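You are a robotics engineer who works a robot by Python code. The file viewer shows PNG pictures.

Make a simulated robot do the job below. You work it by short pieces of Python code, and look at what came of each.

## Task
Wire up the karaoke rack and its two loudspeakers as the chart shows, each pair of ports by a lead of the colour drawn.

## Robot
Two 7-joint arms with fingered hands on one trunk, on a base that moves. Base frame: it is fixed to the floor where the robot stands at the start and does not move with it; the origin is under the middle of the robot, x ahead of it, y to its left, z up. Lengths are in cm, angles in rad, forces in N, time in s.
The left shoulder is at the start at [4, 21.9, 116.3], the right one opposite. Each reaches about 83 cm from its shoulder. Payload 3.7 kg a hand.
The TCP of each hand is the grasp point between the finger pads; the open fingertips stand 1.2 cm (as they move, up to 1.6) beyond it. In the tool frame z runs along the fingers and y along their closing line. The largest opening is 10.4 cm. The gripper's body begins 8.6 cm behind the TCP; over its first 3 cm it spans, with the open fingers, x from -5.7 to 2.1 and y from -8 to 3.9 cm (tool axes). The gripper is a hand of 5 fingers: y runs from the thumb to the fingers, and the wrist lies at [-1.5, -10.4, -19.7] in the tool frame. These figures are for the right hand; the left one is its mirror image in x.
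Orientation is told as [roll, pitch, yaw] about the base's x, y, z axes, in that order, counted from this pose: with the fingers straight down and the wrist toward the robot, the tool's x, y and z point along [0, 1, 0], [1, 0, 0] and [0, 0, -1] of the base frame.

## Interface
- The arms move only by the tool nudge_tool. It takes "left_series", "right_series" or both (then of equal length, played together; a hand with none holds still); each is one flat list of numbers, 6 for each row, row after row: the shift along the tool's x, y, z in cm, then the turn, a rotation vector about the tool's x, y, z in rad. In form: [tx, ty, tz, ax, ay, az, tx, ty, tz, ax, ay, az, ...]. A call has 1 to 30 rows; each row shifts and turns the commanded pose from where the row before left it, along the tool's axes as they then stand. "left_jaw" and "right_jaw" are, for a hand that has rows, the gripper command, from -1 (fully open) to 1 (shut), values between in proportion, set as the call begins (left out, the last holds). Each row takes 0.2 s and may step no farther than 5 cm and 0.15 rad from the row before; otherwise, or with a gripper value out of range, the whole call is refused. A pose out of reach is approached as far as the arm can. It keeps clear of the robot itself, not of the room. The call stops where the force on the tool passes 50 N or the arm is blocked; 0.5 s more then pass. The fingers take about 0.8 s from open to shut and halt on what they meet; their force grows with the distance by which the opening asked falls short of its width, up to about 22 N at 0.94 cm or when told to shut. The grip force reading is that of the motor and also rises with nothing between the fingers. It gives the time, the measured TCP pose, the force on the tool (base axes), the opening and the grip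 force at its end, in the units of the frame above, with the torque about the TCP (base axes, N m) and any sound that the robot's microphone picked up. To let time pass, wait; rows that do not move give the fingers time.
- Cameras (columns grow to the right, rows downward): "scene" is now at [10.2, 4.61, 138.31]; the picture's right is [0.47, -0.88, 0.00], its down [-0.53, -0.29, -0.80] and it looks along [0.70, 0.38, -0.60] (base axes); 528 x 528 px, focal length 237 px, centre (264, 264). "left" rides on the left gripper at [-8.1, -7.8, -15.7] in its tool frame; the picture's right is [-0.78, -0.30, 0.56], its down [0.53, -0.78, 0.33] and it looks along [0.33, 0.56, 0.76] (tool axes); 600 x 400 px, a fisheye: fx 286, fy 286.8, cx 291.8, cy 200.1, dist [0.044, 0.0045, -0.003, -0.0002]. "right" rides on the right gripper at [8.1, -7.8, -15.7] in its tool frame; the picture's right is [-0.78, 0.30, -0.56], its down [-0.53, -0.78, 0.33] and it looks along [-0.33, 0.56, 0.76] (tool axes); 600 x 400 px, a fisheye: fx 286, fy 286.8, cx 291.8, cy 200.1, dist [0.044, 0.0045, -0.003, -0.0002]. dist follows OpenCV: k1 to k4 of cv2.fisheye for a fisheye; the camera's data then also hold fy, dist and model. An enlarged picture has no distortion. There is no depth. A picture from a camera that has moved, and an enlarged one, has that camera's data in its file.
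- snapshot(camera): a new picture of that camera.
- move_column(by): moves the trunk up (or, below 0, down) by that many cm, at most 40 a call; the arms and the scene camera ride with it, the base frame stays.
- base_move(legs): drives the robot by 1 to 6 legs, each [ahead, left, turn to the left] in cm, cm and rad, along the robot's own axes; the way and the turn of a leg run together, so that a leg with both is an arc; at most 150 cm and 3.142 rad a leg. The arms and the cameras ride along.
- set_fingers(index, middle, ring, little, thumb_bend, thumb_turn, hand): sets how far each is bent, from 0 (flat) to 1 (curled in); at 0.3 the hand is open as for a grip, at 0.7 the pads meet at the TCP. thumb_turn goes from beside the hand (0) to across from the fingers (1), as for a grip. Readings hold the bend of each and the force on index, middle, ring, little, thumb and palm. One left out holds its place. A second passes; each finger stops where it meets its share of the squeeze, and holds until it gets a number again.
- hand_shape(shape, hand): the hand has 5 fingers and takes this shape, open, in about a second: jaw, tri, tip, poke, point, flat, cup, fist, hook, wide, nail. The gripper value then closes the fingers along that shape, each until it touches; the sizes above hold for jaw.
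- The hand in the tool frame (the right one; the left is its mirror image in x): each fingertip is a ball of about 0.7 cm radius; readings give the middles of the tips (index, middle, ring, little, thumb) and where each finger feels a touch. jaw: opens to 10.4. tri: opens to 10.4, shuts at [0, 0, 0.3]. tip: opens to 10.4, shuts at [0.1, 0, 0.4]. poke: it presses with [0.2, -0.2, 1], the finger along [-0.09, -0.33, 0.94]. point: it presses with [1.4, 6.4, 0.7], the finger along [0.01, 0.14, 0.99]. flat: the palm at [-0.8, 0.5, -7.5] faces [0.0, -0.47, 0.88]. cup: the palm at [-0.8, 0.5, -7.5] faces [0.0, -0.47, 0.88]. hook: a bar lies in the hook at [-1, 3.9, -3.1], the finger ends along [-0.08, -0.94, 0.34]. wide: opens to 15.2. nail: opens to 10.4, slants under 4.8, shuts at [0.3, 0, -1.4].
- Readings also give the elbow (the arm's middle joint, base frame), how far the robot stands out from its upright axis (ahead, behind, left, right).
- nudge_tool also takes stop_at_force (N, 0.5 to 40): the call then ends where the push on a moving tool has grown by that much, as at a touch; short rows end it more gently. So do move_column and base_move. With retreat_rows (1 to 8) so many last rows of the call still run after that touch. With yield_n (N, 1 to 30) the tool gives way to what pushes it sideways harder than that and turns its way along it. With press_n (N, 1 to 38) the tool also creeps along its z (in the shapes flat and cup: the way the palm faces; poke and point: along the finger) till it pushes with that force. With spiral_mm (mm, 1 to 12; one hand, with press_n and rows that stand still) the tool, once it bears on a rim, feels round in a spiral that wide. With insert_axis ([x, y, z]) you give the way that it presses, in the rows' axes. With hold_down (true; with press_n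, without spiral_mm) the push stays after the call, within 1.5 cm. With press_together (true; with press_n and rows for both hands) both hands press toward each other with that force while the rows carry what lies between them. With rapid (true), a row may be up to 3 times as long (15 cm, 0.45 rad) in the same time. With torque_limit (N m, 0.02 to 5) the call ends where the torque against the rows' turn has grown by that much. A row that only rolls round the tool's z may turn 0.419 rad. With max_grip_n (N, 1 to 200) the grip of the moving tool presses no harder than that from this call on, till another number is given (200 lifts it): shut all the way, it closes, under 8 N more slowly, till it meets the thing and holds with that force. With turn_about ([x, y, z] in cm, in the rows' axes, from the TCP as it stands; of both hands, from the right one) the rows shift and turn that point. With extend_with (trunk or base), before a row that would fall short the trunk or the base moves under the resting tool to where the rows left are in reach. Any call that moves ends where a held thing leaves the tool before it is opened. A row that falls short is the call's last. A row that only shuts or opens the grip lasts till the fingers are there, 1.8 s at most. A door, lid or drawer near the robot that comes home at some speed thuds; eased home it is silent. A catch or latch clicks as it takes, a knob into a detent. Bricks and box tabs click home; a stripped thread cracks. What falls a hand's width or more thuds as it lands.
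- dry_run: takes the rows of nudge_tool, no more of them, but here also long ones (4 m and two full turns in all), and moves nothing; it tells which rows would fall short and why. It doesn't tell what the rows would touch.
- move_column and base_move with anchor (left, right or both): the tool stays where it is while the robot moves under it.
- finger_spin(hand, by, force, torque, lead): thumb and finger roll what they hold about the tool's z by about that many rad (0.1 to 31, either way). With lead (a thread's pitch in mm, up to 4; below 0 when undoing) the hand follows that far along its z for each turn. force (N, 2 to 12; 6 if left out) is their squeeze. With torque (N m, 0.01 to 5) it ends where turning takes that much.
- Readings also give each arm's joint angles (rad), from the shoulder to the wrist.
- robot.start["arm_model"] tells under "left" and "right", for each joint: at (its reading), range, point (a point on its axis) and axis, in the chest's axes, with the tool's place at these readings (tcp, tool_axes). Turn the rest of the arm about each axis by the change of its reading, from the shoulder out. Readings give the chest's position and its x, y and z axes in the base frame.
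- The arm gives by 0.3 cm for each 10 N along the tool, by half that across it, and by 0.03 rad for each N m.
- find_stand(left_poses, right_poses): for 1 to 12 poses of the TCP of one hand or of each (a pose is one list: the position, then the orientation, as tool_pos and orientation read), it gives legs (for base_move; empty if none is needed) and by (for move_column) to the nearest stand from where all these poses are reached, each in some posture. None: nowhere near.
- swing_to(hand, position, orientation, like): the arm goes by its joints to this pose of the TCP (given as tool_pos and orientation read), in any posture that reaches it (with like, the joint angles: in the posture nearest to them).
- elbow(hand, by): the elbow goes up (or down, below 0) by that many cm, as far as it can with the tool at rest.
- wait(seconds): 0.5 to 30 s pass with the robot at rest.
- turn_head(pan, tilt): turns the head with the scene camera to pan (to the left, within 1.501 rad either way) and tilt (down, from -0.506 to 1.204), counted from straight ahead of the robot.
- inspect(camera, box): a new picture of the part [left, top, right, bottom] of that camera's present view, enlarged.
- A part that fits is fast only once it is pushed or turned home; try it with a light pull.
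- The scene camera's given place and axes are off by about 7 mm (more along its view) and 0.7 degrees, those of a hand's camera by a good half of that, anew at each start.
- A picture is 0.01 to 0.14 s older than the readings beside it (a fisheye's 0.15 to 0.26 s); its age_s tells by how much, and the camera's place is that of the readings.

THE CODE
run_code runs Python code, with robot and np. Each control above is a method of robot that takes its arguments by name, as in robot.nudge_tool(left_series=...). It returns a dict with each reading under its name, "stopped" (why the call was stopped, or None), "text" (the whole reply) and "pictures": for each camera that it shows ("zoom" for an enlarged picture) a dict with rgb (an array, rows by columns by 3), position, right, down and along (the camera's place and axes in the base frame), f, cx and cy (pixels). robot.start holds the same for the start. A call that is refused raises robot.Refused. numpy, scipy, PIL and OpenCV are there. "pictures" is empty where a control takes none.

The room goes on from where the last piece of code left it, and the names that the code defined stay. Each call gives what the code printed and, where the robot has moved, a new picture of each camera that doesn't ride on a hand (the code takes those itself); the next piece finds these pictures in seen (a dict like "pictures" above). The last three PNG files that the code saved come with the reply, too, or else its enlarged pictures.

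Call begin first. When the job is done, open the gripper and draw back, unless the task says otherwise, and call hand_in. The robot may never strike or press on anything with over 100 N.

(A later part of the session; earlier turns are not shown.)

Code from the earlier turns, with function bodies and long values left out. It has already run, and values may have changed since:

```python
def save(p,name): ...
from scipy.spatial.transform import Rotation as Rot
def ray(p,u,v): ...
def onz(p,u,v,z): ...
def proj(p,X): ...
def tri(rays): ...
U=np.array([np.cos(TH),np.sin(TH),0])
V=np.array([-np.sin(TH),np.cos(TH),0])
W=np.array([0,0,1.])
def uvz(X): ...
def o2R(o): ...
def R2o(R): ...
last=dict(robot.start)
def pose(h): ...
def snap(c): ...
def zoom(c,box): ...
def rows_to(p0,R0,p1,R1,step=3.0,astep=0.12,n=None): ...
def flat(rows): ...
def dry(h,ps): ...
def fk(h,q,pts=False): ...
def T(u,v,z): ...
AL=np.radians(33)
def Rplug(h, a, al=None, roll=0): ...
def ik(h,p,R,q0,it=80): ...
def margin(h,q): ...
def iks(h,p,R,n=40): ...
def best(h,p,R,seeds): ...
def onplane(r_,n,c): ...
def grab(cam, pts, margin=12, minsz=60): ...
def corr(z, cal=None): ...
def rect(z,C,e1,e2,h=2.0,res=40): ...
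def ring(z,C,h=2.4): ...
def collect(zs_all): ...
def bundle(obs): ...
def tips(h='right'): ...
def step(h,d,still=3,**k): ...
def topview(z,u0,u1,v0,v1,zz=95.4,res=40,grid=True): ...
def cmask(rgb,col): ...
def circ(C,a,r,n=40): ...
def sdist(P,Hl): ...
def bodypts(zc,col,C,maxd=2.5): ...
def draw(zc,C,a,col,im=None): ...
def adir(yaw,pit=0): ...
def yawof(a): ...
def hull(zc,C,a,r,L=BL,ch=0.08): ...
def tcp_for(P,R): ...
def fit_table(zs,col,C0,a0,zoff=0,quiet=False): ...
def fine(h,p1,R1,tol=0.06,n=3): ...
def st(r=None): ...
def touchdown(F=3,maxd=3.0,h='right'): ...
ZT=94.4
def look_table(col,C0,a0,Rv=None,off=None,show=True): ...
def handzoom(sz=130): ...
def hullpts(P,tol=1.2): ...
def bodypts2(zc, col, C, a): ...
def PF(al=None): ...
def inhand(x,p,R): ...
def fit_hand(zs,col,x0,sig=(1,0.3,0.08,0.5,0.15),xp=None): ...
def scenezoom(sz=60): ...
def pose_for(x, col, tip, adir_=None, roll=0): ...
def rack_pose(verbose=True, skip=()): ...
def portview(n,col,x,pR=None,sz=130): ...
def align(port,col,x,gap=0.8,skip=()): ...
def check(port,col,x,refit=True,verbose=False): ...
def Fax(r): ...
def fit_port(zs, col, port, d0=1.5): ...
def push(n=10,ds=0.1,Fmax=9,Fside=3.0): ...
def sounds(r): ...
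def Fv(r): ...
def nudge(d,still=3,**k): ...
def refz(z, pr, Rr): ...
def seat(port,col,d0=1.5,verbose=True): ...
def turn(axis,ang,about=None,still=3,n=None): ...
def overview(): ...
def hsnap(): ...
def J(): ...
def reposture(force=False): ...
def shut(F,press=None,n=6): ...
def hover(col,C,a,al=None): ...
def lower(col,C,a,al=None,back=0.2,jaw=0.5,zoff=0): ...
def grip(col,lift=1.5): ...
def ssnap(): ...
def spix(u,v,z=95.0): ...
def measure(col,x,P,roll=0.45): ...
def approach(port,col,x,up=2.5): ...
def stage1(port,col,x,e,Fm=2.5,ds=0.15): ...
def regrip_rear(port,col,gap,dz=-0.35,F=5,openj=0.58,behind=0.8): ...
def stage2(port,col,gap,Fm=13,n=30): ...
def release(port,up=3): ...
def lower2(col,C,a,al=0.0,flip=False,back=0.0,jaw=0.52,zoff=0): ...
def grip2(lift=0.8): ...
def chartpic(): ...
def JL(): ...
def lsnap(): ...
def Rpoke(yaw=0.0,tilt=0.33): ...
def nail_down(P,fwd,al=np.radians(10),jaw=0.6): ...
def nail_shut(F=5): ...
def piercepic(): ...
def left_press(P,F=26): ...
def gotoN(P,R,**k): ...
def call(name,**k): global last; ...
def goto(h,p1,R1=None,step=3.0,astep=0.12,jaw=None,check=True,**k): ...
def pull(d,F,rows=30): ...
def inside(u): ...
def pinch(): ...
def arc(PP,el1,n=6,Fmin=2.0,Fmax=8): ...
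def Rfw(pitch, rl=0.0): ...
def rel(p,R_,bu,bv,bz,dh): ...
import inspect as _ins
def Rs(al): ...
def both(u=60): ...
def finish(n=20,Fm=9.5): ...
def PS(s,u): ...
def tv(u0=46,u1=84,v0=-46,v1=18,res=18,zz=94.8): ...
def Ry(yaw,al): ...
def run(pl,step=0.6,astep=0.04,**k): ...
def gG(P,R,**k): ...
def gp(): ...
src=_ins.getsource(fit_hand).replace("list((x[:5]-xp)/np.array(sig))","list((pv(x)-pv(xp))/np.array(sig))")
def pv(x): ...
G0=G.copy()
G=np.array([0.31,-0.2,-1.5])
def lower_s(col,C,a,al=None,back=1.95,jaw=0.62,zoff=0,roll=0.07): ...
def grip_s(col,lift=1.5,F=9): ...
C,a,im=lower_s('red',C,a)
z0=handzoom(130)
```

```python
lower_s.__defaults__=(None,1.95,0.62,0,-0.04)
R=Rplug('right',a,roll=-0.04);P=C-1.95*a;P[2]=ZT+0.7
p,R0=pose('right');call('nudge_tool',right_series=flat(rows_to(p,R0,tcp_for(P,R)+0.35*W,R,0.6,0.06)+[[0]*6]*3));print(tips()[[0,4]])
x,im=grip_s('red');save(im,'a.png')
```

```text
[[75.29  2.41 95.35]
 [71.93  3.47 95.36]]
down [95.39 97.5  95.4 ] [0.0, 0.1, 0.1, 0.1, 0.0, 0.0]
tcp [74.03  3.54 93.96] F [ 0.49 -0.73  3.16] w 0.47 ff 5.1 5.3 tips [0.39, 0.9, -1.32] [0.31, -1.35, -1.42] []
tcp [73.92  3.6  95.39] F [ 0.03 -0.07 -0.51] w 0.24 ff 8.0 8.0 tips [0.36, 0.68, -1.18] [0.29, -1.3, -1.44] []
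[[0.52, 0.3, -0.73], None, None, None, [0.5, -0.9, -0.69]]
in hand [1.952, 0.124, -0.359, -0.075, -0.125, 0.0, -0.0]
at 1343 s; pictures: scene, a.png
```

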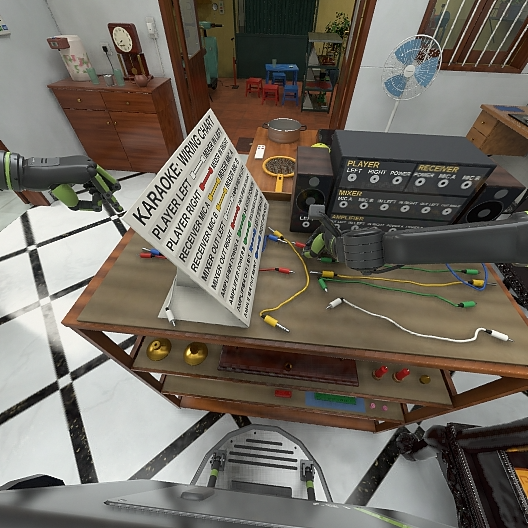

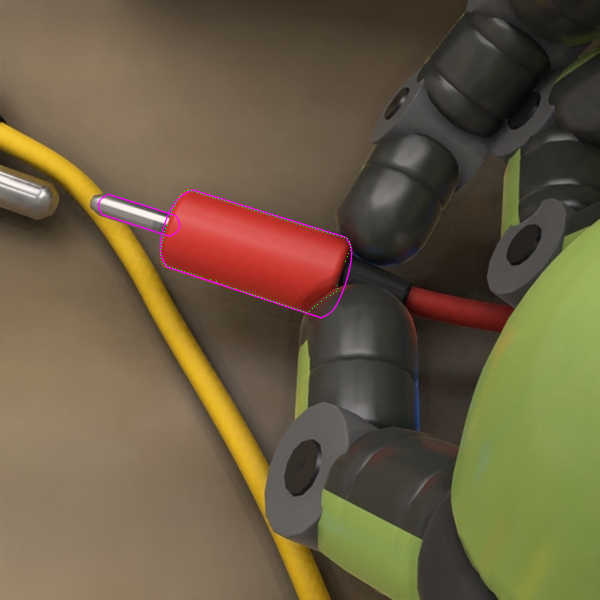

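```python
r=goto('right',pose('right')[0]-1.3*W-0.5*V,step=0.4,stop_at_force=2,check=False)
call('nudge_tool',right_series=[0]*18,right_jaw=0.55)
goto('right',pose('right')[0]+5*W)
call('hand_shape',shape='tip',hand='right');G=G0.copy()
C,a,im=hover('red',C,a)
C,a,im=lower('red',C,a,back=0.45);print(tips()[[0,4]],uvz(C))
x,im2=grip('red');save(np.hstack([im,im2]),'a.png')
```

```text
STOPPED nudge_tool stopped in row 4 (right hand): the force on the tool changed by as much as was asked; the commanded pose now l
red C [73.66  4.64 95.  ] yaw 1.317 medres 0.014
red C [73.71  4.63 95.  ] yaw 1.332 medres 0.01
[[75.54  3.85 95.47]
 [71.54  4.75 95.73]] [73.71  4.63 95.  ]
down [95.26 95.48] [2.9, 0.1, 0.1, 0.0, 0.0, 0.0]
tcp [73.34  4.1  95.73] F [-1.12 -0.22  4.01] w 0.1 ff 5.6 4.9 tips [0.11, 0.69, 0.45] [0.13, -1.44, 0.36] []
STOPPED nudge_tool stopped in row 4 (right hand): the held thing left the tool; the commanded pose is now the measured one
tcp [73.4   3.89 96.71] F [-0.12  0.22 -0.23] w 0.05 ff 0.0 0.0 tips [0.39, 0.35, 0.33] [0.05, -0.54, 0.17] []
None
in hand [0.328, 0.66, -0.282, 0.062, -0.053, 0.0, -0.0]
at 1362 s; pictures: scene, a.png
```

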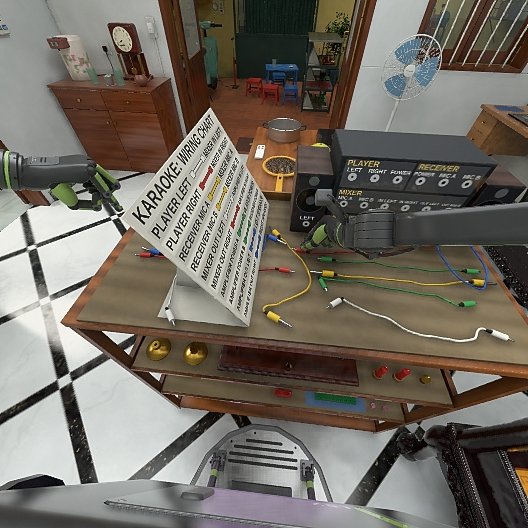

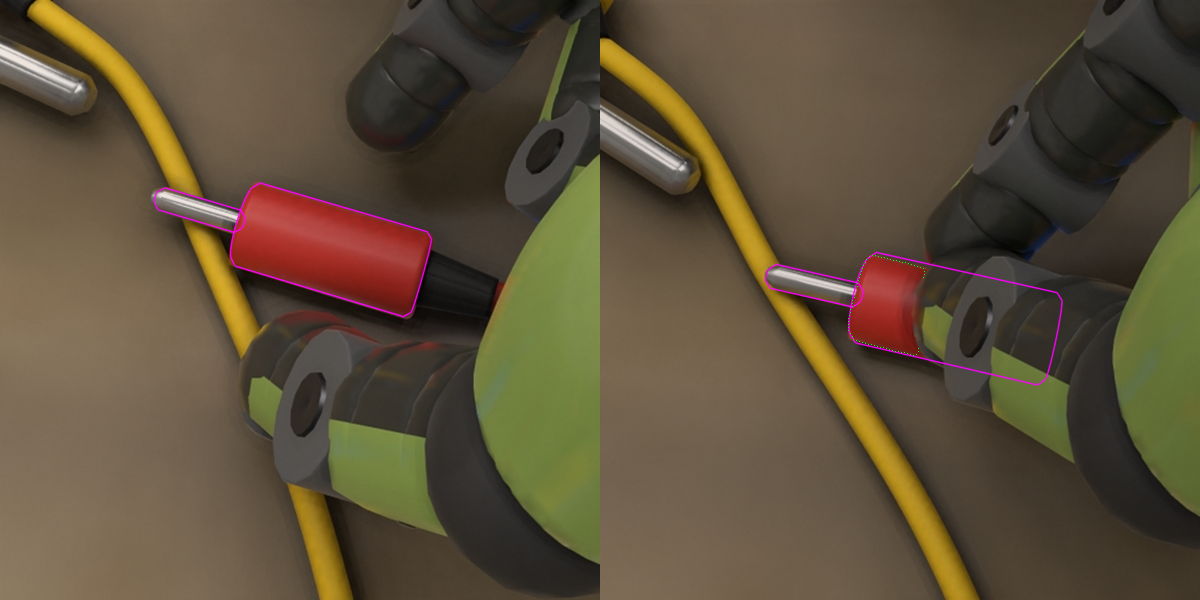

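```python
call('nudge_tool',right_series=[0]*18,right_jaw=0.6)
goto('right',pose('right')[0]+5*W)
def tipsR(p,R): return np.array([uvz(p+R@np.array(t)) for t in last['right_fingertips']])
def probe(al,roll,P=T(77.5,-13,0),jaw=0.78):
    R=Rplug('right',adir(0.0),al,roll=roll);P=P.copy();P[2]=96.6
    gG(P,R,jaw=jaw,step=1.5);call('nudge_tool',right_series=[0]*12)
    gG(P-2.2*W,R,step=0.2,stop_at_force=2,check=False)
    r=call('nudge_tool',right_series=[0]*60,press_n=3,insert_axis=list(pose('right')[1].T@(-W)))
    pr,Rr=rack_pose(False)
    t=tipsR(pr,Rr);print('al',round(al,2),'roll',roll,'tips z',t[[0,4],2],'read',tips()[[0,4],2],'ff',r['right_finger forces'],'Fz',Fv(r)[2],[None if q is None else np.round(uvz(pr+Rr@np.array(q))-t[i],2).tolist() for i,q in enumerate((r.get('right_touch') or [])[:5])])
    goto('right',pose('right')[0]+1.5*W,step=0.8)
gG(T(75,-10,101),Rplug('right',adir(0.3)))
for roll in (0.1,-0.1): probe(AL,roll)
call('hand_shape',shape='nail',hand='right');G=np.array([0.31,-0.2,-1.5])
for roll in (0.1,-0.15): probe(AL,roll)
```

```text
STOPPED nudge_tool stopped in row 7 (right hand): the force on the tool changed by as much as was asked; the commanded pose now l
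al 0.58 roll 0.1 tips z [95.41 95.7 ] read [95.41 95.7 ] ff [3.4, 0.0, 0.0, 0.1, 0.0, 0.0] Fz 2.99 [[-0.06, -0.03, -0.96], None, None, None, None]
STOPPED nudge_tool stopped in row 8 (right hand): the force on the tool changed by as much as was asked; the commanded pose now l
al 0.58 roll -0.1 tips z [95.81 95.61] read [95.73 95.54] ff [0.0, 0.0, 0.0, 0.0, 3.7, 0.1] Fz 3.0 [None, None, None, None, [-0.07, 0.14, -1.14]]
STOPPED nudge_tool stopped in row 7 (right hand): the force on the tool changed by as much as was asked; the commanded pose now l
al 0.58 roll 0.1 tips z [95.53 95.93] read [95.32 95.72] ff [0.0, 0.0, 0.1, 0.1, 0.0, 0.1] Fz 2.7 []
STOPPED nudge_tool stopped in row 9 (right hand): the force on the tool changed by as much as was asked; the commanded pose now l
al 0.58 roll -0.15 tips z [95.8  95.42] read [95.72 95.34] ff [0.1, 0.0, 0.0, 0.0, 4.4, 0.1] Fz 2.87 [None, None, None, None, [0.12, 0.05, -0.95]]
at 1395 s; pictures: scene, 1861_zoom.png, 1863_zoom.png, 1865_zoom.png
```

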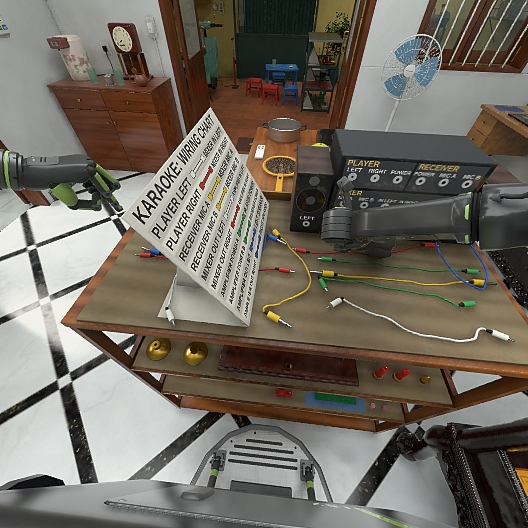

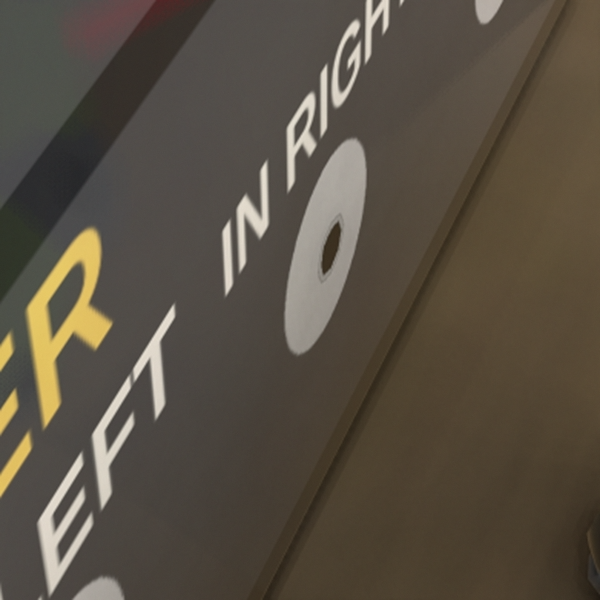

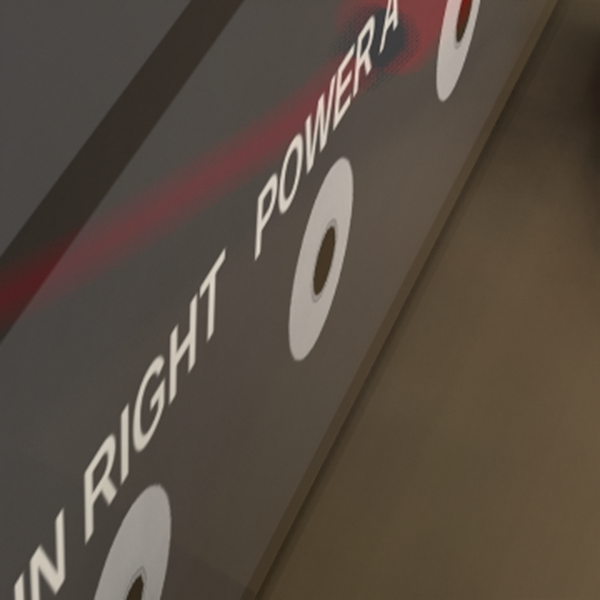

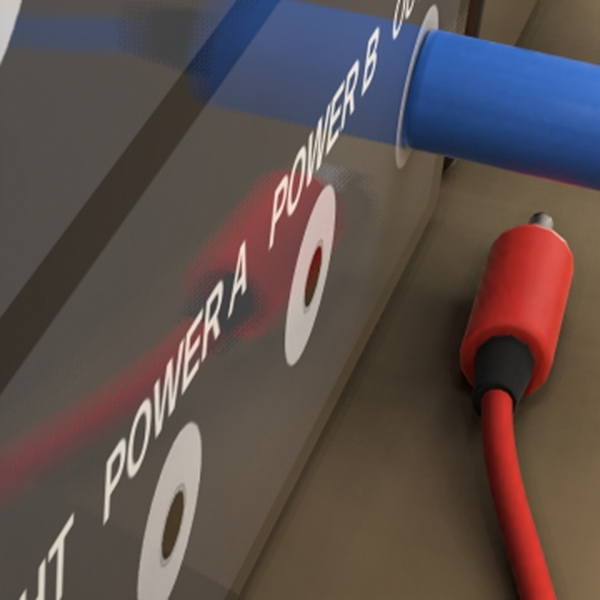

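```python
goto('right',pose('right')[0]+3*W-2*U)
call('hand_shape',shape='tip',hand='right');G=G0.copy()
gG(T(70,-4,103),Rplug('right',adir(1.3)),jaw=0.62);call('wait',seconds=0.5)
def hv(u0,u1,v0,v1,res=None,zz=94.8):
    z=grab('right',[T(u0,v0,94.4),T(u0,v1,94.4),T(u1,v0,94.4),T(u1,v1,94.4)],margin=2);return topview(z,u0,u1,v0,v1,zz=zz,res=res or int(900/max(v1-v0,(u1-u0)*1.3)))
save(hv(62,82,-8,16),'a.png')
```

```text
at 1400 s; pictures: scene, a.png
```

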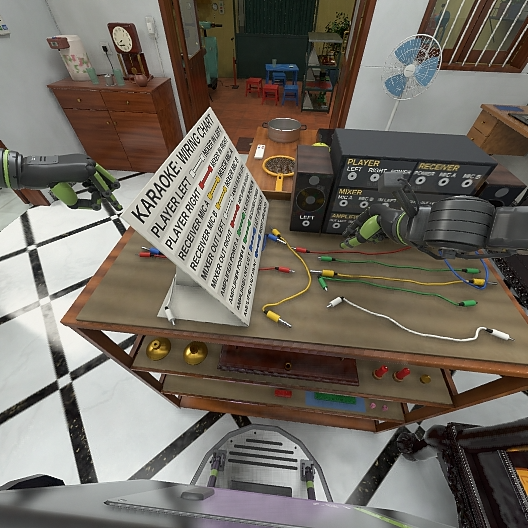

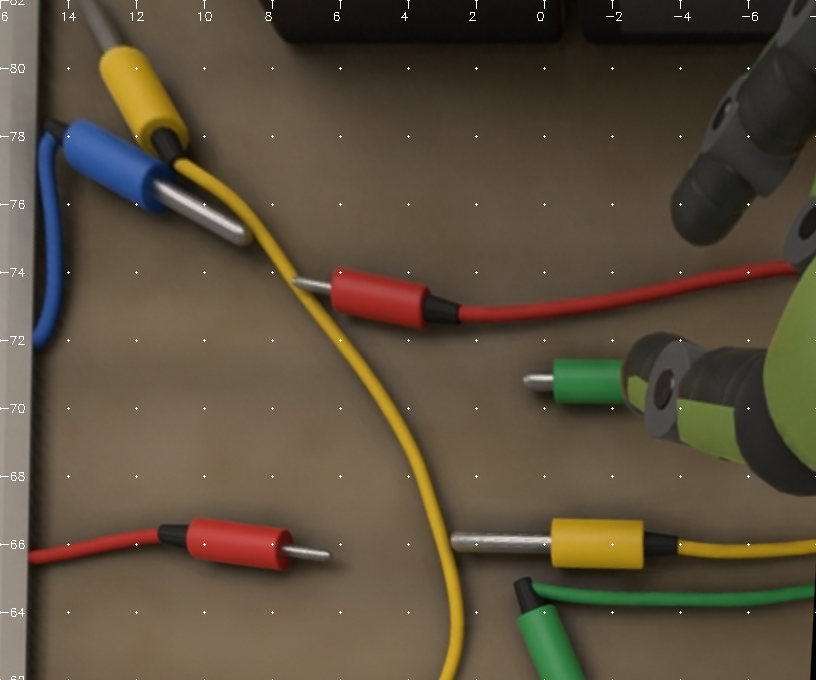

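```python
def down(F=3,n=10):
    return call('nudge_tool',right_series=[0]*6*n,press_n=F,insert_axis=list(pose('right')[1].T@(-W)))
def cordpick(P,dirn,al=None,jaw=0.66,F=5,zoff=0):
    R=Rplug('right',dirn,al,roll=0.06);P=np.array(P,float);P[2]=ZT+1.0+zoff
    gG(P+4*W,R,jaw=jaw);gG(P+1.5*W,R,step=0.8);call('nudge_tool',right_series=[0]*18)
    gG(P-0.5*W,R,step=0.3,stop_at_force=2.5,check=False);z0=handzoom(130)
    down(3,6);r=shut(F,3);st(r)
    goto('right',pose('right')[0]+1.2*W,step=0.4);r=call('wait',seconds=0.5);st(r)
    return np.hstack([z0['rgb'],handzoom(130)['rgb']])
def letgo(up=4,jaw=0.6):
    p=pose('right')[0];dz=gp()[2]-95.2
    goto('right',p-dz*W,step=0.3,stop_at_force=2,check=False)
    call('nudge_tool',right_series=[0]*24,right_jaw=jaw)
    goto('right',pose('right')[0]+up*W,step=1.0)
im=cordpick(T(72.85,1.7,0),adir(1.45));save(im,'b.png')
gG(T(73.9,-1.3,96.3),Rplug('right',adir(1.25),roll=0.06),step=0.5);letgo()
C,a,im=hover('red',T(74.5,1.5,95),adir(1.3));save(hv(66,82,-8,12),'a.png')
```

```text
STOPPED nudge_tool stopped in row 7 (right hand): the force on the tool changed by as much as was asked; the commanded pose now l
tcp [72.75  1.25 95.65] F [ 0.47 -0.57  2.2 ] w 0.02 ff 0.0 3.2 tips [0.23, 0.52, 0.5] [0.02, -0.65, 0.34] []
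tcp [72.67  1.27 96.76] F [ 0.05 -0.09 -0.13] w 0.02 ff 0.0 0.0 tips [0.21, 0.03, 0.3] [-0.07, -0.53, 0.39] []
STOPPED nudge_tool stopped in row 4 (right hand): the force on the tool changed by as much as was asked; the commanded pose now l
Traceback (most recent call last):
  File "code142", line 17, in <module>
    C,a,im=hover('red',T(74.5,1.5,95),adir(1.3));save(hv(66,82,-8,12),'a.png')
           ~~~~~^^^^^^^^^^^^^^^^^^^^^^^^^^^^^^^^
  File "code52", line 19, in hover
    z=grab('right',[C],minsz=120);C,a,im=fit_table([z],col,C,a);return C,a,im
                                         ~~~~~~~~~^^^^^^^^^^^^^
  File "code23", line 4, in fit_table
    if D[0][0] is None: raise RuntimeError('plug not found')
                        ^^^^^^^^^^^^^^^^^^^^^^^^^^^^^^^^^^^^
RuntimeError: plug not found
at 1420 s; pictures: scene, b.png
```

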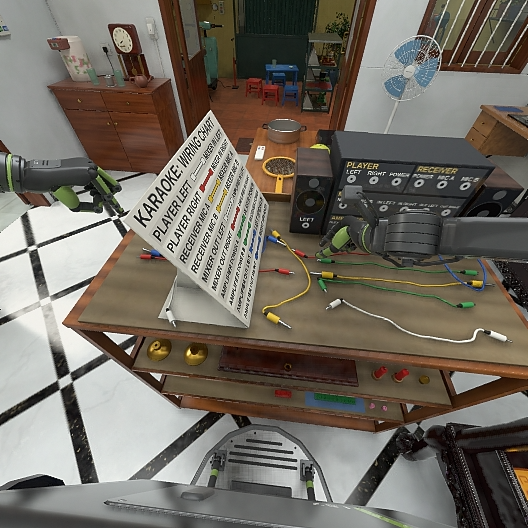

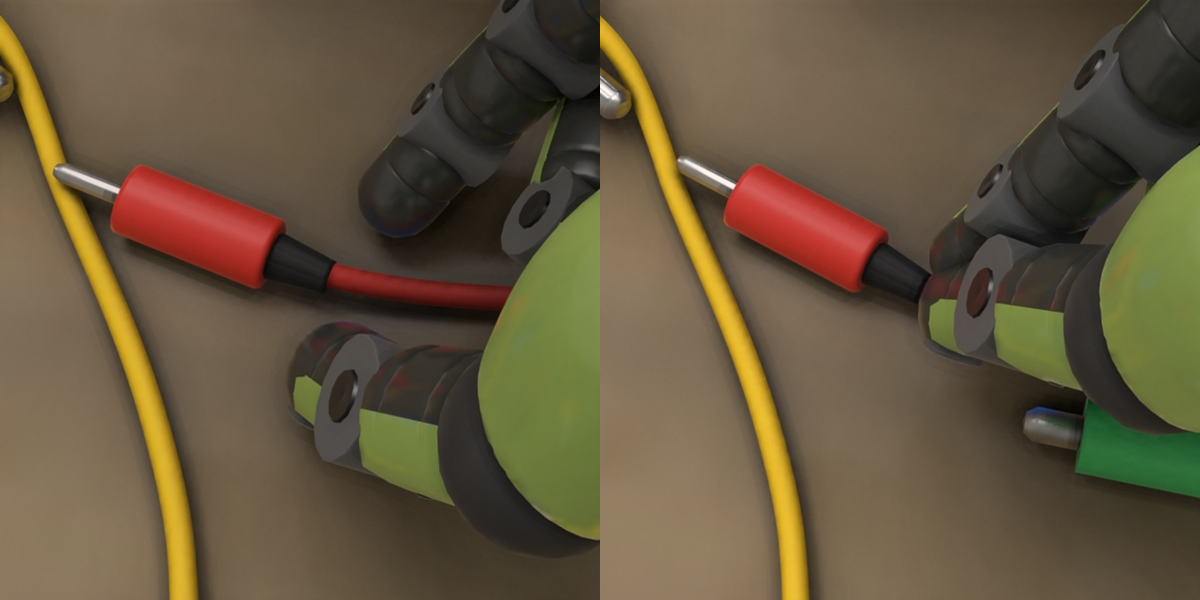

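```python
call('hand_shape',shape='nail',hand='right');G=np.array([0.35,-0.25,-1.3])
def grip_s(col,lift=1.5,F=11):
    r=down(3.5,10);print('down',tips()[[0,1,4],2],r['right_finger forces'])
    r=shut(5,4);st(r);print(r.get('right_touch'))
    r=shut(F,3,n=5);st(r);print(r.get('right_touch'))
    r=goto('right',pose('right')[0]+lift*W,step=0.4)
    r=call('wait',seconds=0.5);st(r);print(r.get('right_touch'))
    return fit_hand([handzoom(130)],col,np.array([2.1,0.0,-0.1,0.0,0.0]),sig=(0.5,0.2,0.08,0.4,0.15))
lower_s.__defaults__=(None,2.2,0.62,0,-0.01)
C,a,im=hover('red',T(73.3,4.7,95),adir(1.35))
C,a,im=lower_s('red',C,a);z0=handzoom(130);print(tips()[[0,4]],uvz(C-2.2*a))
x,im=grip_s('red');save(np.hstack([z0['rgb'],im]),'a.png')
```

```text
red C [72.7   4.91 95.  ] yaw 1.026 medres 0.009
red C [72.76  4.96 95.  ] yaw 1.029 medres 0.007
red C [72.67  4.86 95.  ] yaw 1.031 medres 0.007
[[73.27  1.86 96.04]
 [70.05  3.62 96.14]] [71.54  2.98 95.  ]
down [96.05 98.25 96.2 ] [0.0, 0.0, 1.2, 2.5, 0.1, 0.1]
tcp [72.08  3.19 94.63] F [ 0.09 -0.26  3.27] w 0.01 ff 0.0 0.0 tips [0.43, 0.45, -1.36] [0.27, -0.79, -1.51] []
[None, None, [-3.37, 0.68, -3.73], [-4.56, 1.53, -3.85], None]
tcp [72.12  3.17 94.6 ] F [ 0.18 -0.46  3.13] w 0.01 ff 0.1 0.0 tips [0.37, 0.35, -1.45] [0.27, -0.79, -1.51] []
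[None, None, [-3.31, 0.7, -3.88], [-4.5, 1.35, -3.99], None]
tcp [71.86  3.26 96.03] F [-0.41  0.17 -0.21] w 0.01 ff 0.0 0.0 tips [0.37, 0.35, -1.45] [0.27, -0.79, -1.51] []
None
in hand [2.1, -0.3, -0.073, 0.034, -0.001, -0.0, 0.0]
at 1438 s; pictures: scene, a.png
```

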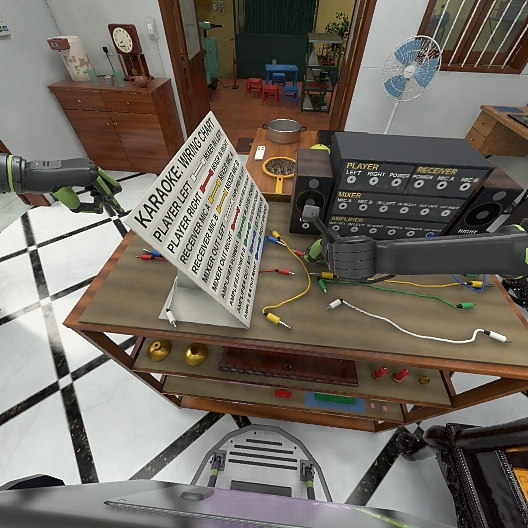

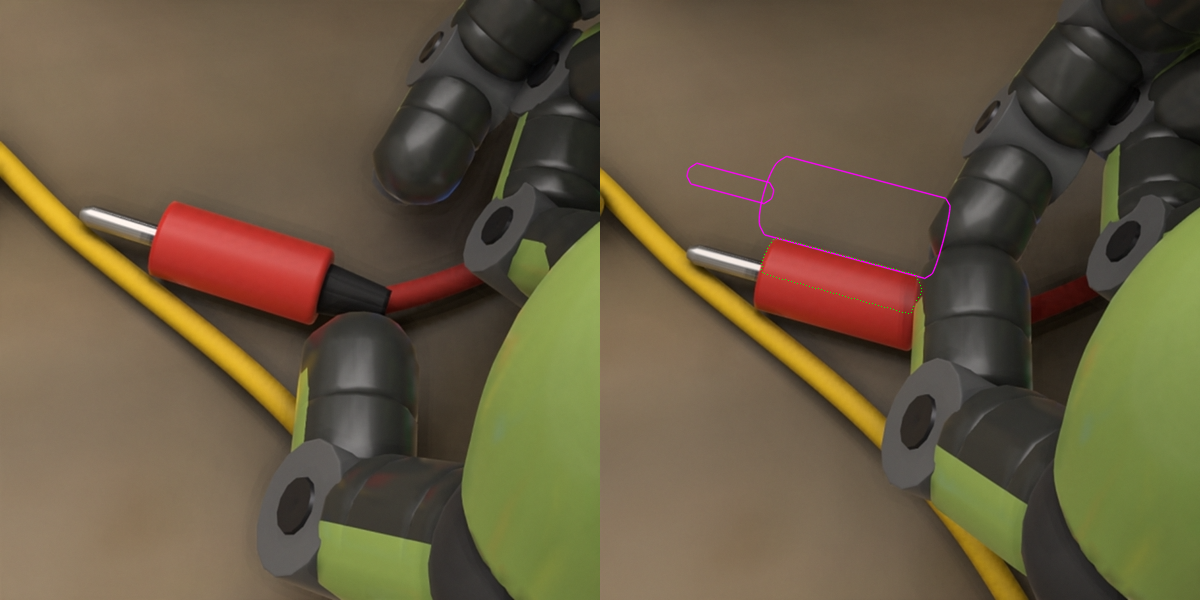

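```python
call('nudge_tool',right_series=[0]*18,right_jaw=0.62)
goto('right',pose('right')[0]+4*W)
A10=np.radians(10)
def npick(col,C,a,flip=False,al=A10,back=2.05,F=11,jaw=0.62,zoff=0,yawoff=0.0,lift=1.5):
    # nail pinch on the sleeve; flip: tool x points from the pin to the cord
    sg=-1 if flip else 1
    def RR(a): return Rplug('right',Rot.from_rotvec(W*yawoff).apply(sg*a),al,roll=-0.02)
    R=RR(a);P=C-back*a;P[2]=ZT+0.75+zoff
    d=dry('right',[(tcp_for(P,R)+5*W,R),(tcp_for(P,R),R)])
    if not d['text'].startswith('every'): print(d['text'][:500]);raise RuntimeError('dry')
    gG(P+5*W,R,jaw=jaw,astep=0.1);gG(P+2.2*W,R,step=1.0);call('wait',seconds=0.5)
    for it in range(2):
        z=grab('right',[C],minsz=130)
        try: C,a,im=fit_table([z],col,C,a,zoff=zoff)
        except RuntimeError: im=z['rgb'];print('not seen')
        R=RR(a);P=C-back*a;P[2]=ZT+0.75+zoff
        p,R0=pose('right');call('nudge_tool',right_series=flat(rows_to(p,R0,tcp_for(P,R)+(1.0,0.35)[it]*W,R,0.6,0.08)+[[0]*6]*3))
    z0=handzoom(130)
    r=down(3.5,10);print('down',tips()[[0,4],2],r['right_finger forces'])
    r=shut(5,4);st(r);print(r.get('right_touch'))
    r=shut(F,3,n=5);st(r);print(r.get('right_touch'))
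    r=goto('right',pose('right')[0]+lift*W,step=0.4)
    r=call('wait',seconds=0.5);st(r);print(r.get('right_touch'))
    return np.hstack([z0['rgb'],handzoom(130)['rgb']])
im=npick('red',C,a);save(im,'a.png');J()
```

```text
red C [72.83  4.77 95.  ] yaw 1.058 medres 0.01
red C [72.79  4.75 95.  ] yaw 1.062 medres 0.008
down [95.13 95.25] [0.1, 0.1, 0.0, 0.1, 0.1, 0.0]
tcp [71.93  2.85 93.68] F [-0.99  0.62  2.99] w 0.07 ff 4.7 5.6 tips [0.41, 0.5, -1.4] [0.27, -1.16, -1.53] []
[[0.35, 0.17, -1.23], None, None, None, [0.21, -0.67, -1.23]]
tcp [71.91  2.86 93.66] F [-1.24  0.47  3.16] w 0.0 ff 7.8 7.8 tips [0.37, 0.39, -1.41] [0.35, -1.16, -1.55] []
[[0.38, 0.05, -1.36], None, None, None, [0.32, -0.61, -1.27]]
tcp [72.    2.74 95.09] F [ 0.03 -0.34 -0.27] w 0.0 ff 7.7 8.1 tips [0.37, 0.39, -1.41] [0.35, -1.16, -1.55] []
[[0.44, 0.02, -1.31], None, None, None, [0.34, -0.65, -1.31]]
q [1.775, 0.356, -2.058, 1.752, -2.171, 1.262, -0.976] elbow [ 51.39 -21.61 126.18]
at 1452 s; pictures: scene, a.png
```

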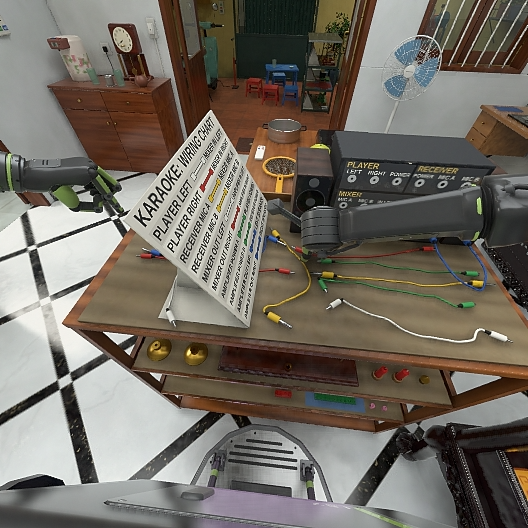

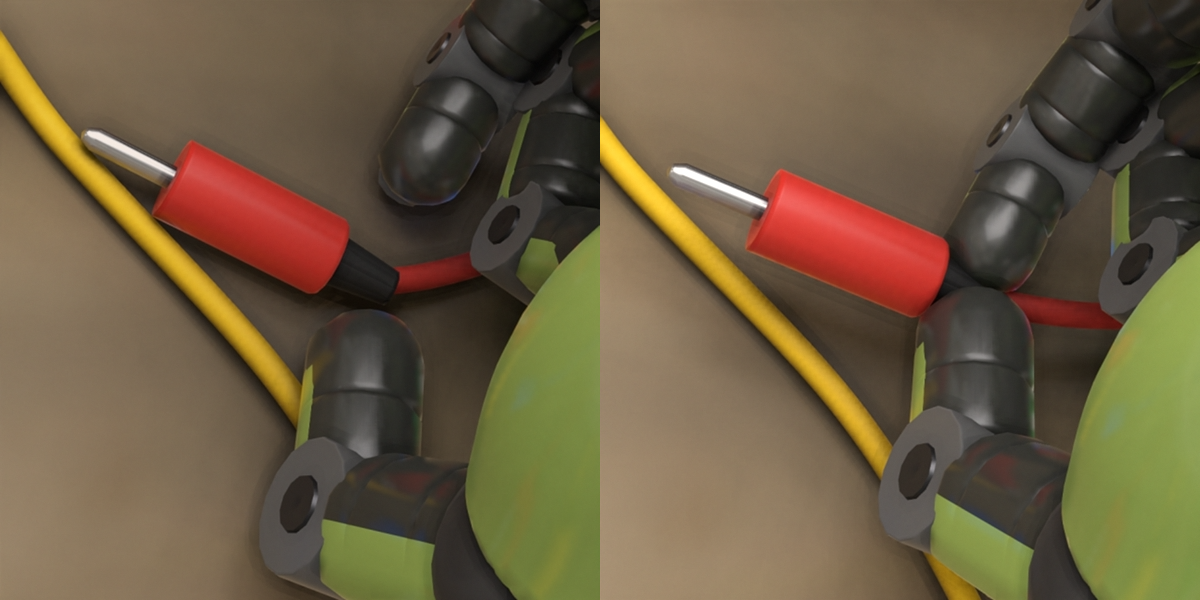

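```python
R=Rplug('right',adir(1.15),A10,roll=-0.02)
gG(T(73.6,-6.5,96.7),R,step=0.7);call('wait',seconds=0.5)
ims=[handzoom(130)['rgb']]
for F in (3,1.5,1):
    r=shut(F,n=10);st(r);print(r.get('right_touch'));ims.append(handzoom(130)['rgb'])
save(np.vstack([np.hstack(ims[:2]),np.hstack(ims[2:])]),'a.png')
```

```text
tcp [73.74 -6.69 95.17] F [0.01 0.03 0.07] w 0.0 ff 3.4 3.6 tips [0.43, 0.41, -1.27] [0.22, -1.22, -1.5] []
[[0.35, -0.14, -1.15], None, None, None, [0.27, -0.6, -1.16]]
tcp [73.74 -6.69 95.17] F [ 0.25  0.08 -0.18] w 0.0 ff 2.3 2.1 tips [0.52, 0.5, -1.33] [0.22, -1.22, -1.5] []
[[0.37, -0.07, -1.1], None, None, None, [0.3, -0.62, -1.15]]
tcp [73.74 -6.69 95.17] F [ 0.03  0.11 -0.04] w 0.0 ff 2.3 2.2 tips [0.52, 0.5, -1.33] [0.22, -1.22, -1.5] []
[[0.41, -0.09, -1.08], None, None, None, [0.34, -0.57, -1.17]]
at 1463 s; pictures: scene, a.png
```

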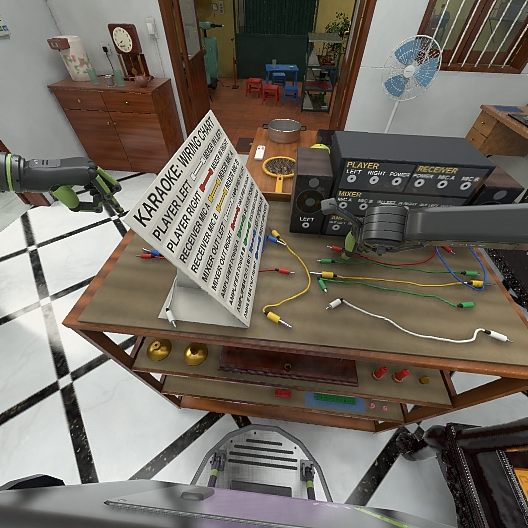

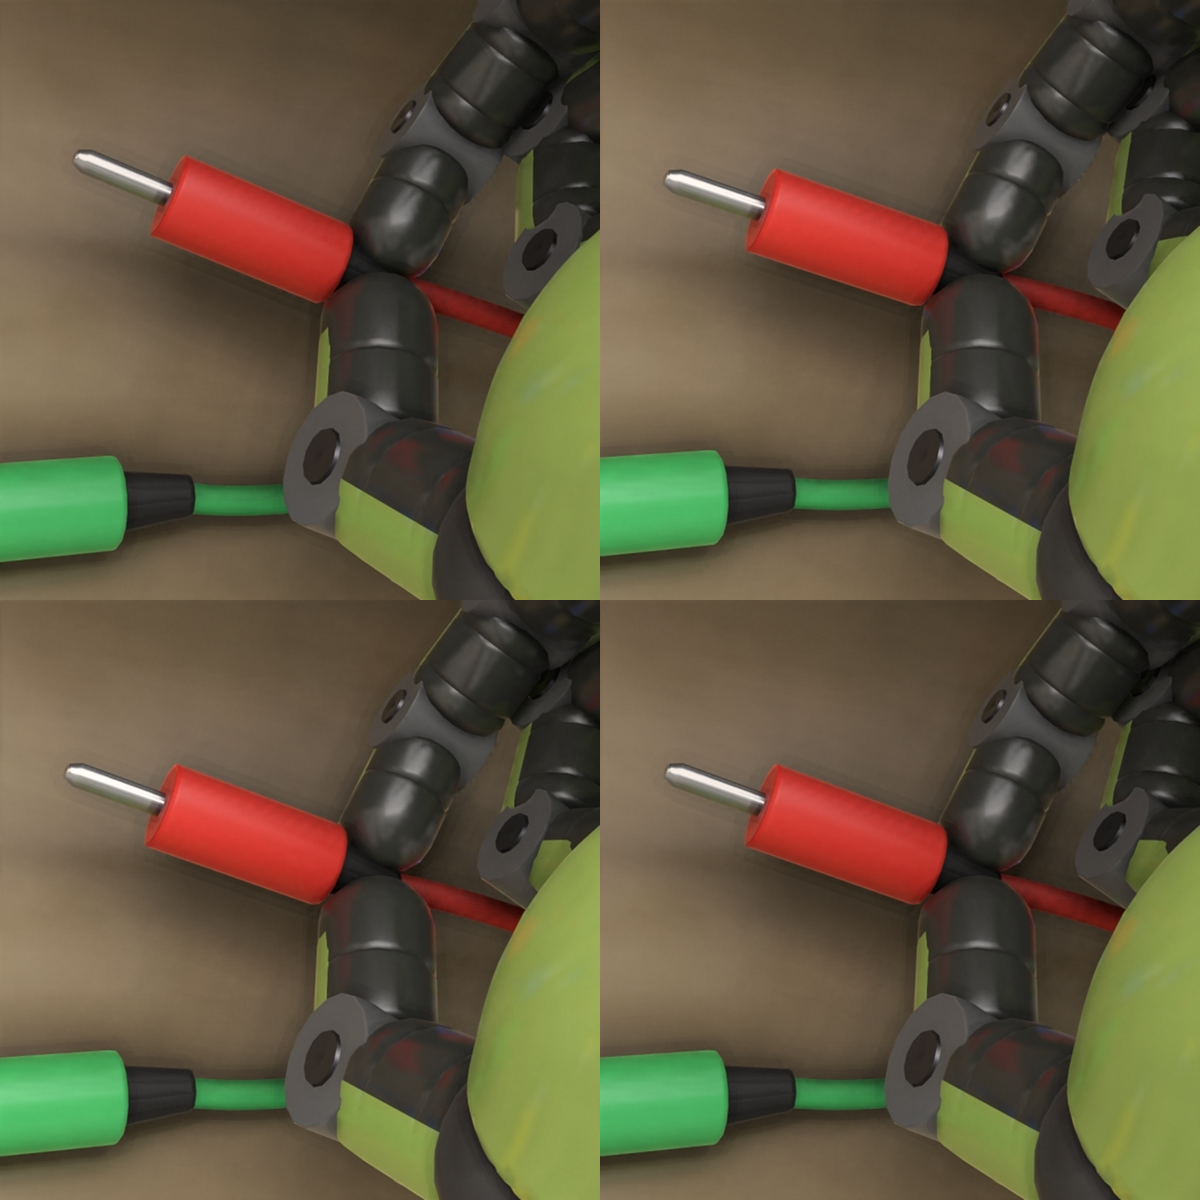

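```python
A33=np.radians(33);GNN=np.array([0.35,-0.3,-1.3])
def nailmode(shape=True):
    global G,AL
    G=GNN.copy();AL=A10
    if shape and last['right_shape']!='nail': call('hand_shape',shape='nail',hand='right')
def tipmode(shape=True):
    global G,AL
    G=G0.copy();AL=A33
    if shape and last['right_shape']!='tip': call('hand_shape',shape='tip',hand='right')
print(last['right_shape']);nailmode(False)
r=shut(11,n=4);st(r)
def meas(col,P,roll=0.45,x0=None):
    s=snap('scene');d=P-s['position'];a_=np.cross(W,d);a_/=np.linalg.norm(a_)
    R=Rplug('right',a_,AL+0.3,roll=roll)
    dd=dry('right',[(tcp_for(P,R),R)])
    if not dd['text'].startswith('every'): print(dd['text'][:400]);raise RuntimeError('dry')
    r=gG(P,R,step=1.2,astep=0.08);call('wait',seconds=0.5);st()
    x0=np.array([2.0,0,0,0,0.0]) if x0 is None else x0
    return fit_hand([handzoom(130),scenezoom(60)],col,x0,sig=(0.5,0.2,0.15,0.4,0.3))
gG(T(68,-4,103),Rplug('right',adir(1.2)),step=1.0)
x,im=meas('red',T(60,0,112));save(im,'a.png');J()
```

```text
nail
tcp [73.74 -6.69 95.17] F [-0.14 -0.01  0.  ] w 0.0 ff 7.5 8.7 tips [0.59, 0.34, -1.38] [0.22, -1.12, -1.45] []
tcp [ 59.81   0.3  110.71] F [-0.32 -0.42 -0.08] w 0.0 ff 7.4 8.6 tips [0.7, 0.3, -1.39] [0.14, -1.08, -1.43] []
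in hand [1.964, 0.866, 0.271, 0.35, 0.111, -0.0, 0.0, 0.043, -0.045]
q [2.066, 0.867, -1.829, 2.075, -1.454, 1.136, -1.36] elbow [ 41.13 -34.82 130.97]
at 1469 s; pictures: scene, a.png
```

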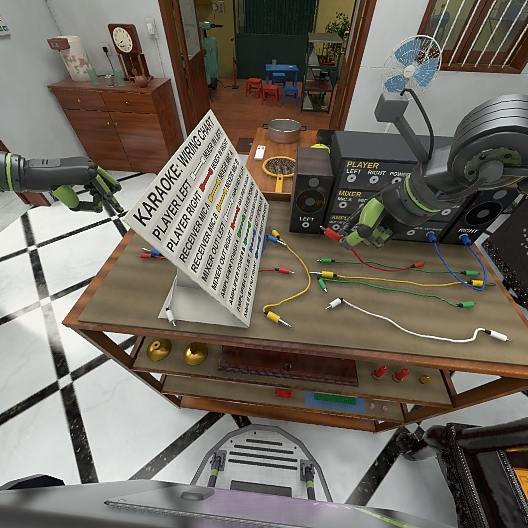

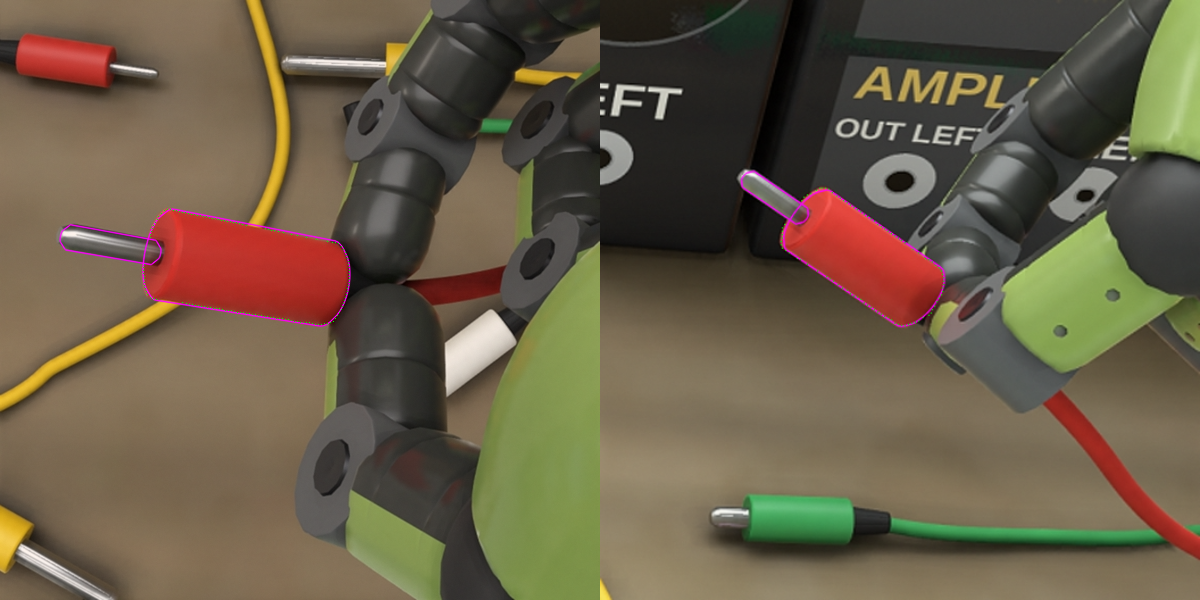

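```python
R=Rplug('right',adir(0.95),A10-0.1,roll=-0.02)
gG(T(70,-2,104),R,step=1.2,astep=0.08);gG(T(74.3,-4.5,96.5),R,step=0.8)
letgo(jaw=0.62)
tipmode()
C,a,im=hover('red',T(74.9,-2.6,95),adir(1.3));save(hv(64,82,-24,10),'a.png')
```

```text
STOPPED nudge_tool stopped in row 5 (right hand): the force on the tool changed by as much as was asked; the commanded pose now l
Traceback (most recent call last):
  File "code147", line 5, in <module>
    C,a,im=hover('red',T(74.9,-2.6,95),adir(1.3));save(hv(64,82,-24,10),'a.png')
           ~~~~~^^^^^^^^^^^^^^^^^^^^^^^^^^^^^^^^^
  File "code52", line 19, in hover
    z=grab('right',[C],minsz=120);C,a,im=fit_table([z],col,C,a);return C,a,im
                                         ~~~~~~~~~^^^^^^^^^^^^^
  File "code23", line 4, in fit_table
    if D[0][0] is None: raise RuntimeError('plug not found')
                        ^^^^^^^^^^^^^^^^^^^^^^^^^^^^^^^^^^^^
RuntimeError: plug not found
at 1484 s; pictures: scene, 1980_zoom.png
```

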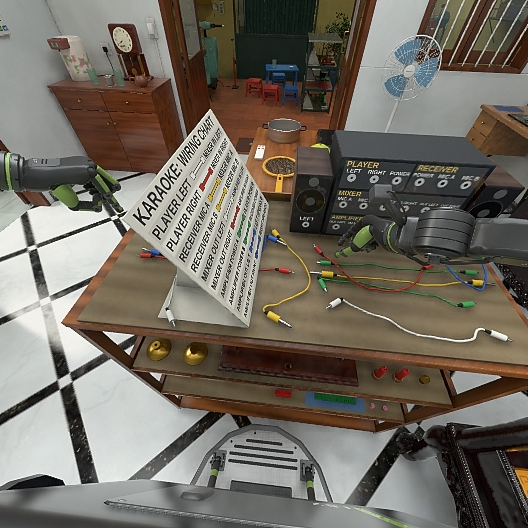

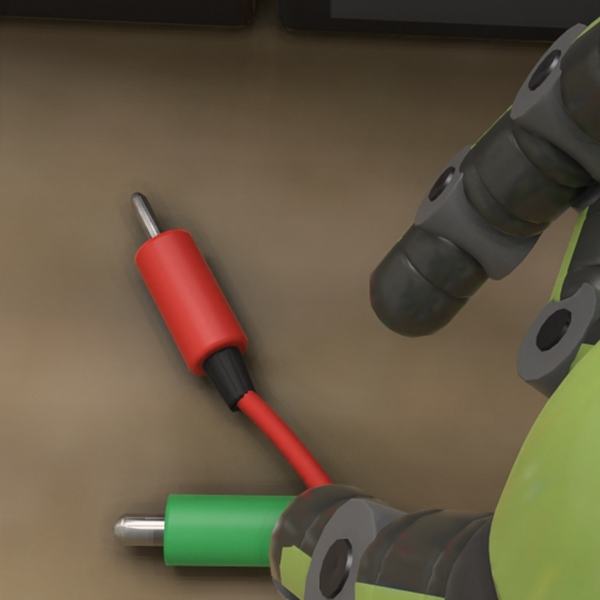

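```python
C,a,im=hover('red',T(75.5,0,95),adir(0.45))
C,a,im=lower('red',C,a,back=0.45);z0=handzoom(130);print(tips()[[0,4]],uvz(C))
r=down(3.5,12);print('down',tips()[[0,4],2],r['right_finger forces'])
r=shut(5,4);st(r);print(r.get('right_touch'));z1=handzoom(130)
r=shut(8,3,n=4);st(r);print(r.get('right_touch'))
save(np.hstack([z0['rgb'],z1['rgb']]),'a.png')
```

```text
red C [74.22  0.04 95.  ] yaw 0.535 medres 0.011
red C [74.22 -0.08 95.  ] yaw 0.54 medres 0.005
[[74.88 -2.01 95.73]
 [72.74  1.48 95.99]] [74.22 -0.08 95.  ]
down [95.29 95.53] [3.4, 0.0, 0.1, 0.0, 0.0, 0.0]
tcp [73.78 -0.4  95.64] F [ 0.06 -1.08  3.11] w 0.41 ff 7.8 5.5 tips [0.16, 1.07, 0.43] [-0.01, -1.0, 0.35] []
[[-0.16, 0.79, 0.67], None, None, None, [0.01, -0.43, 0.5]]
tcp [73.75 -0.34 95.68] F [ 0.78 -0.72  3.86] w 0.45 ff 9.7 7.0 tips [0.08, 0.98, 0.43] [-0.01, -1.0, 0.35] []
[[-0.1, 0.68, 0.69], None, None, None, [-0.06, -0.49, 0.51]]
at 1498 s; pictures: scene, a.png
```

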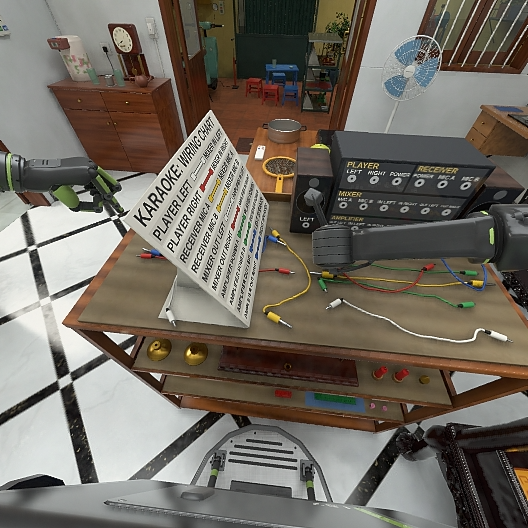

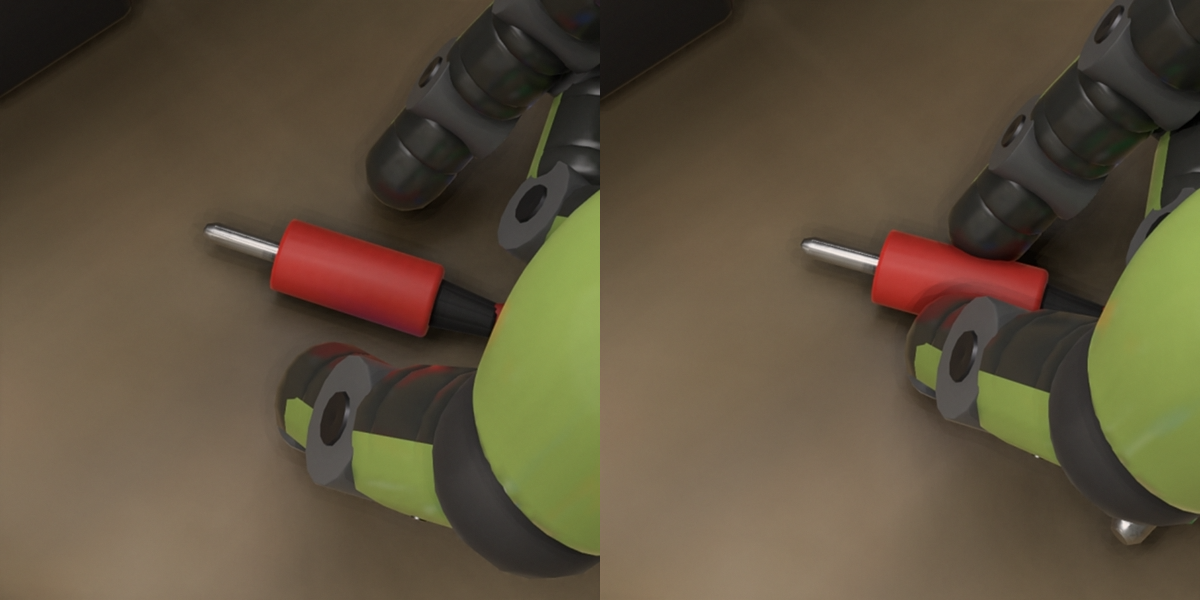

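```python
r=goto('right',pose('right')[0]+1.5*W,step=0.4);r=call('wait',seconds=0.5);st(r);print(r.get('right_touch'))
if r['right_finger forces'][0]>3:
    x,im=fit_hand([handzoom(110)],'red',np.array([0.4,0.0,-0.2,0.0,0.02]))
    gG(gp()+4*W-3*U,pose('right')[1],step=1.0)
    x,im=measure('red',x,T(65,-14,104));save(im,'a.png');print(last.get('right_touch'));J()
```

```text
tcp [73.64 -0.42 97.1 ] F [-0.09 -0.29  0.17] w 0.59 ff 3.8 3.7 tips [0.08, 0.98, 0.43] [0.02, -1.06, 0.3] []
[[-0.06, 0.52, 0.6], None, None, None, [-0.12, -0.48, 0.47]]
in hand [0.373, 0.144, -0.209, 0.049, 0.029, 0.0, -0.0]
tcp [ 64.95 -14.14 103.98] F [-0.07  0.09 -0.29] w 0.59 ff 3.5 3.5 tips [0.08, 0.98, 0.43] [0.02, -1.06, 0.3] []
in hand [0.424, 0.321, -0.209, -0.002, 0.029, 0.0, -0.0, -0.045, -0.044]
[[-0.01, 0.59, 0.58], None, None, None, [-0.07, -0.48, 0.5]]
q [1.866, 1.23, -1.869, 2.009, -1.662, 1.011, -1.429] elbow [ 33.28 -41.65 124.71]
at 1505 s; pictures: scene, a.png
```

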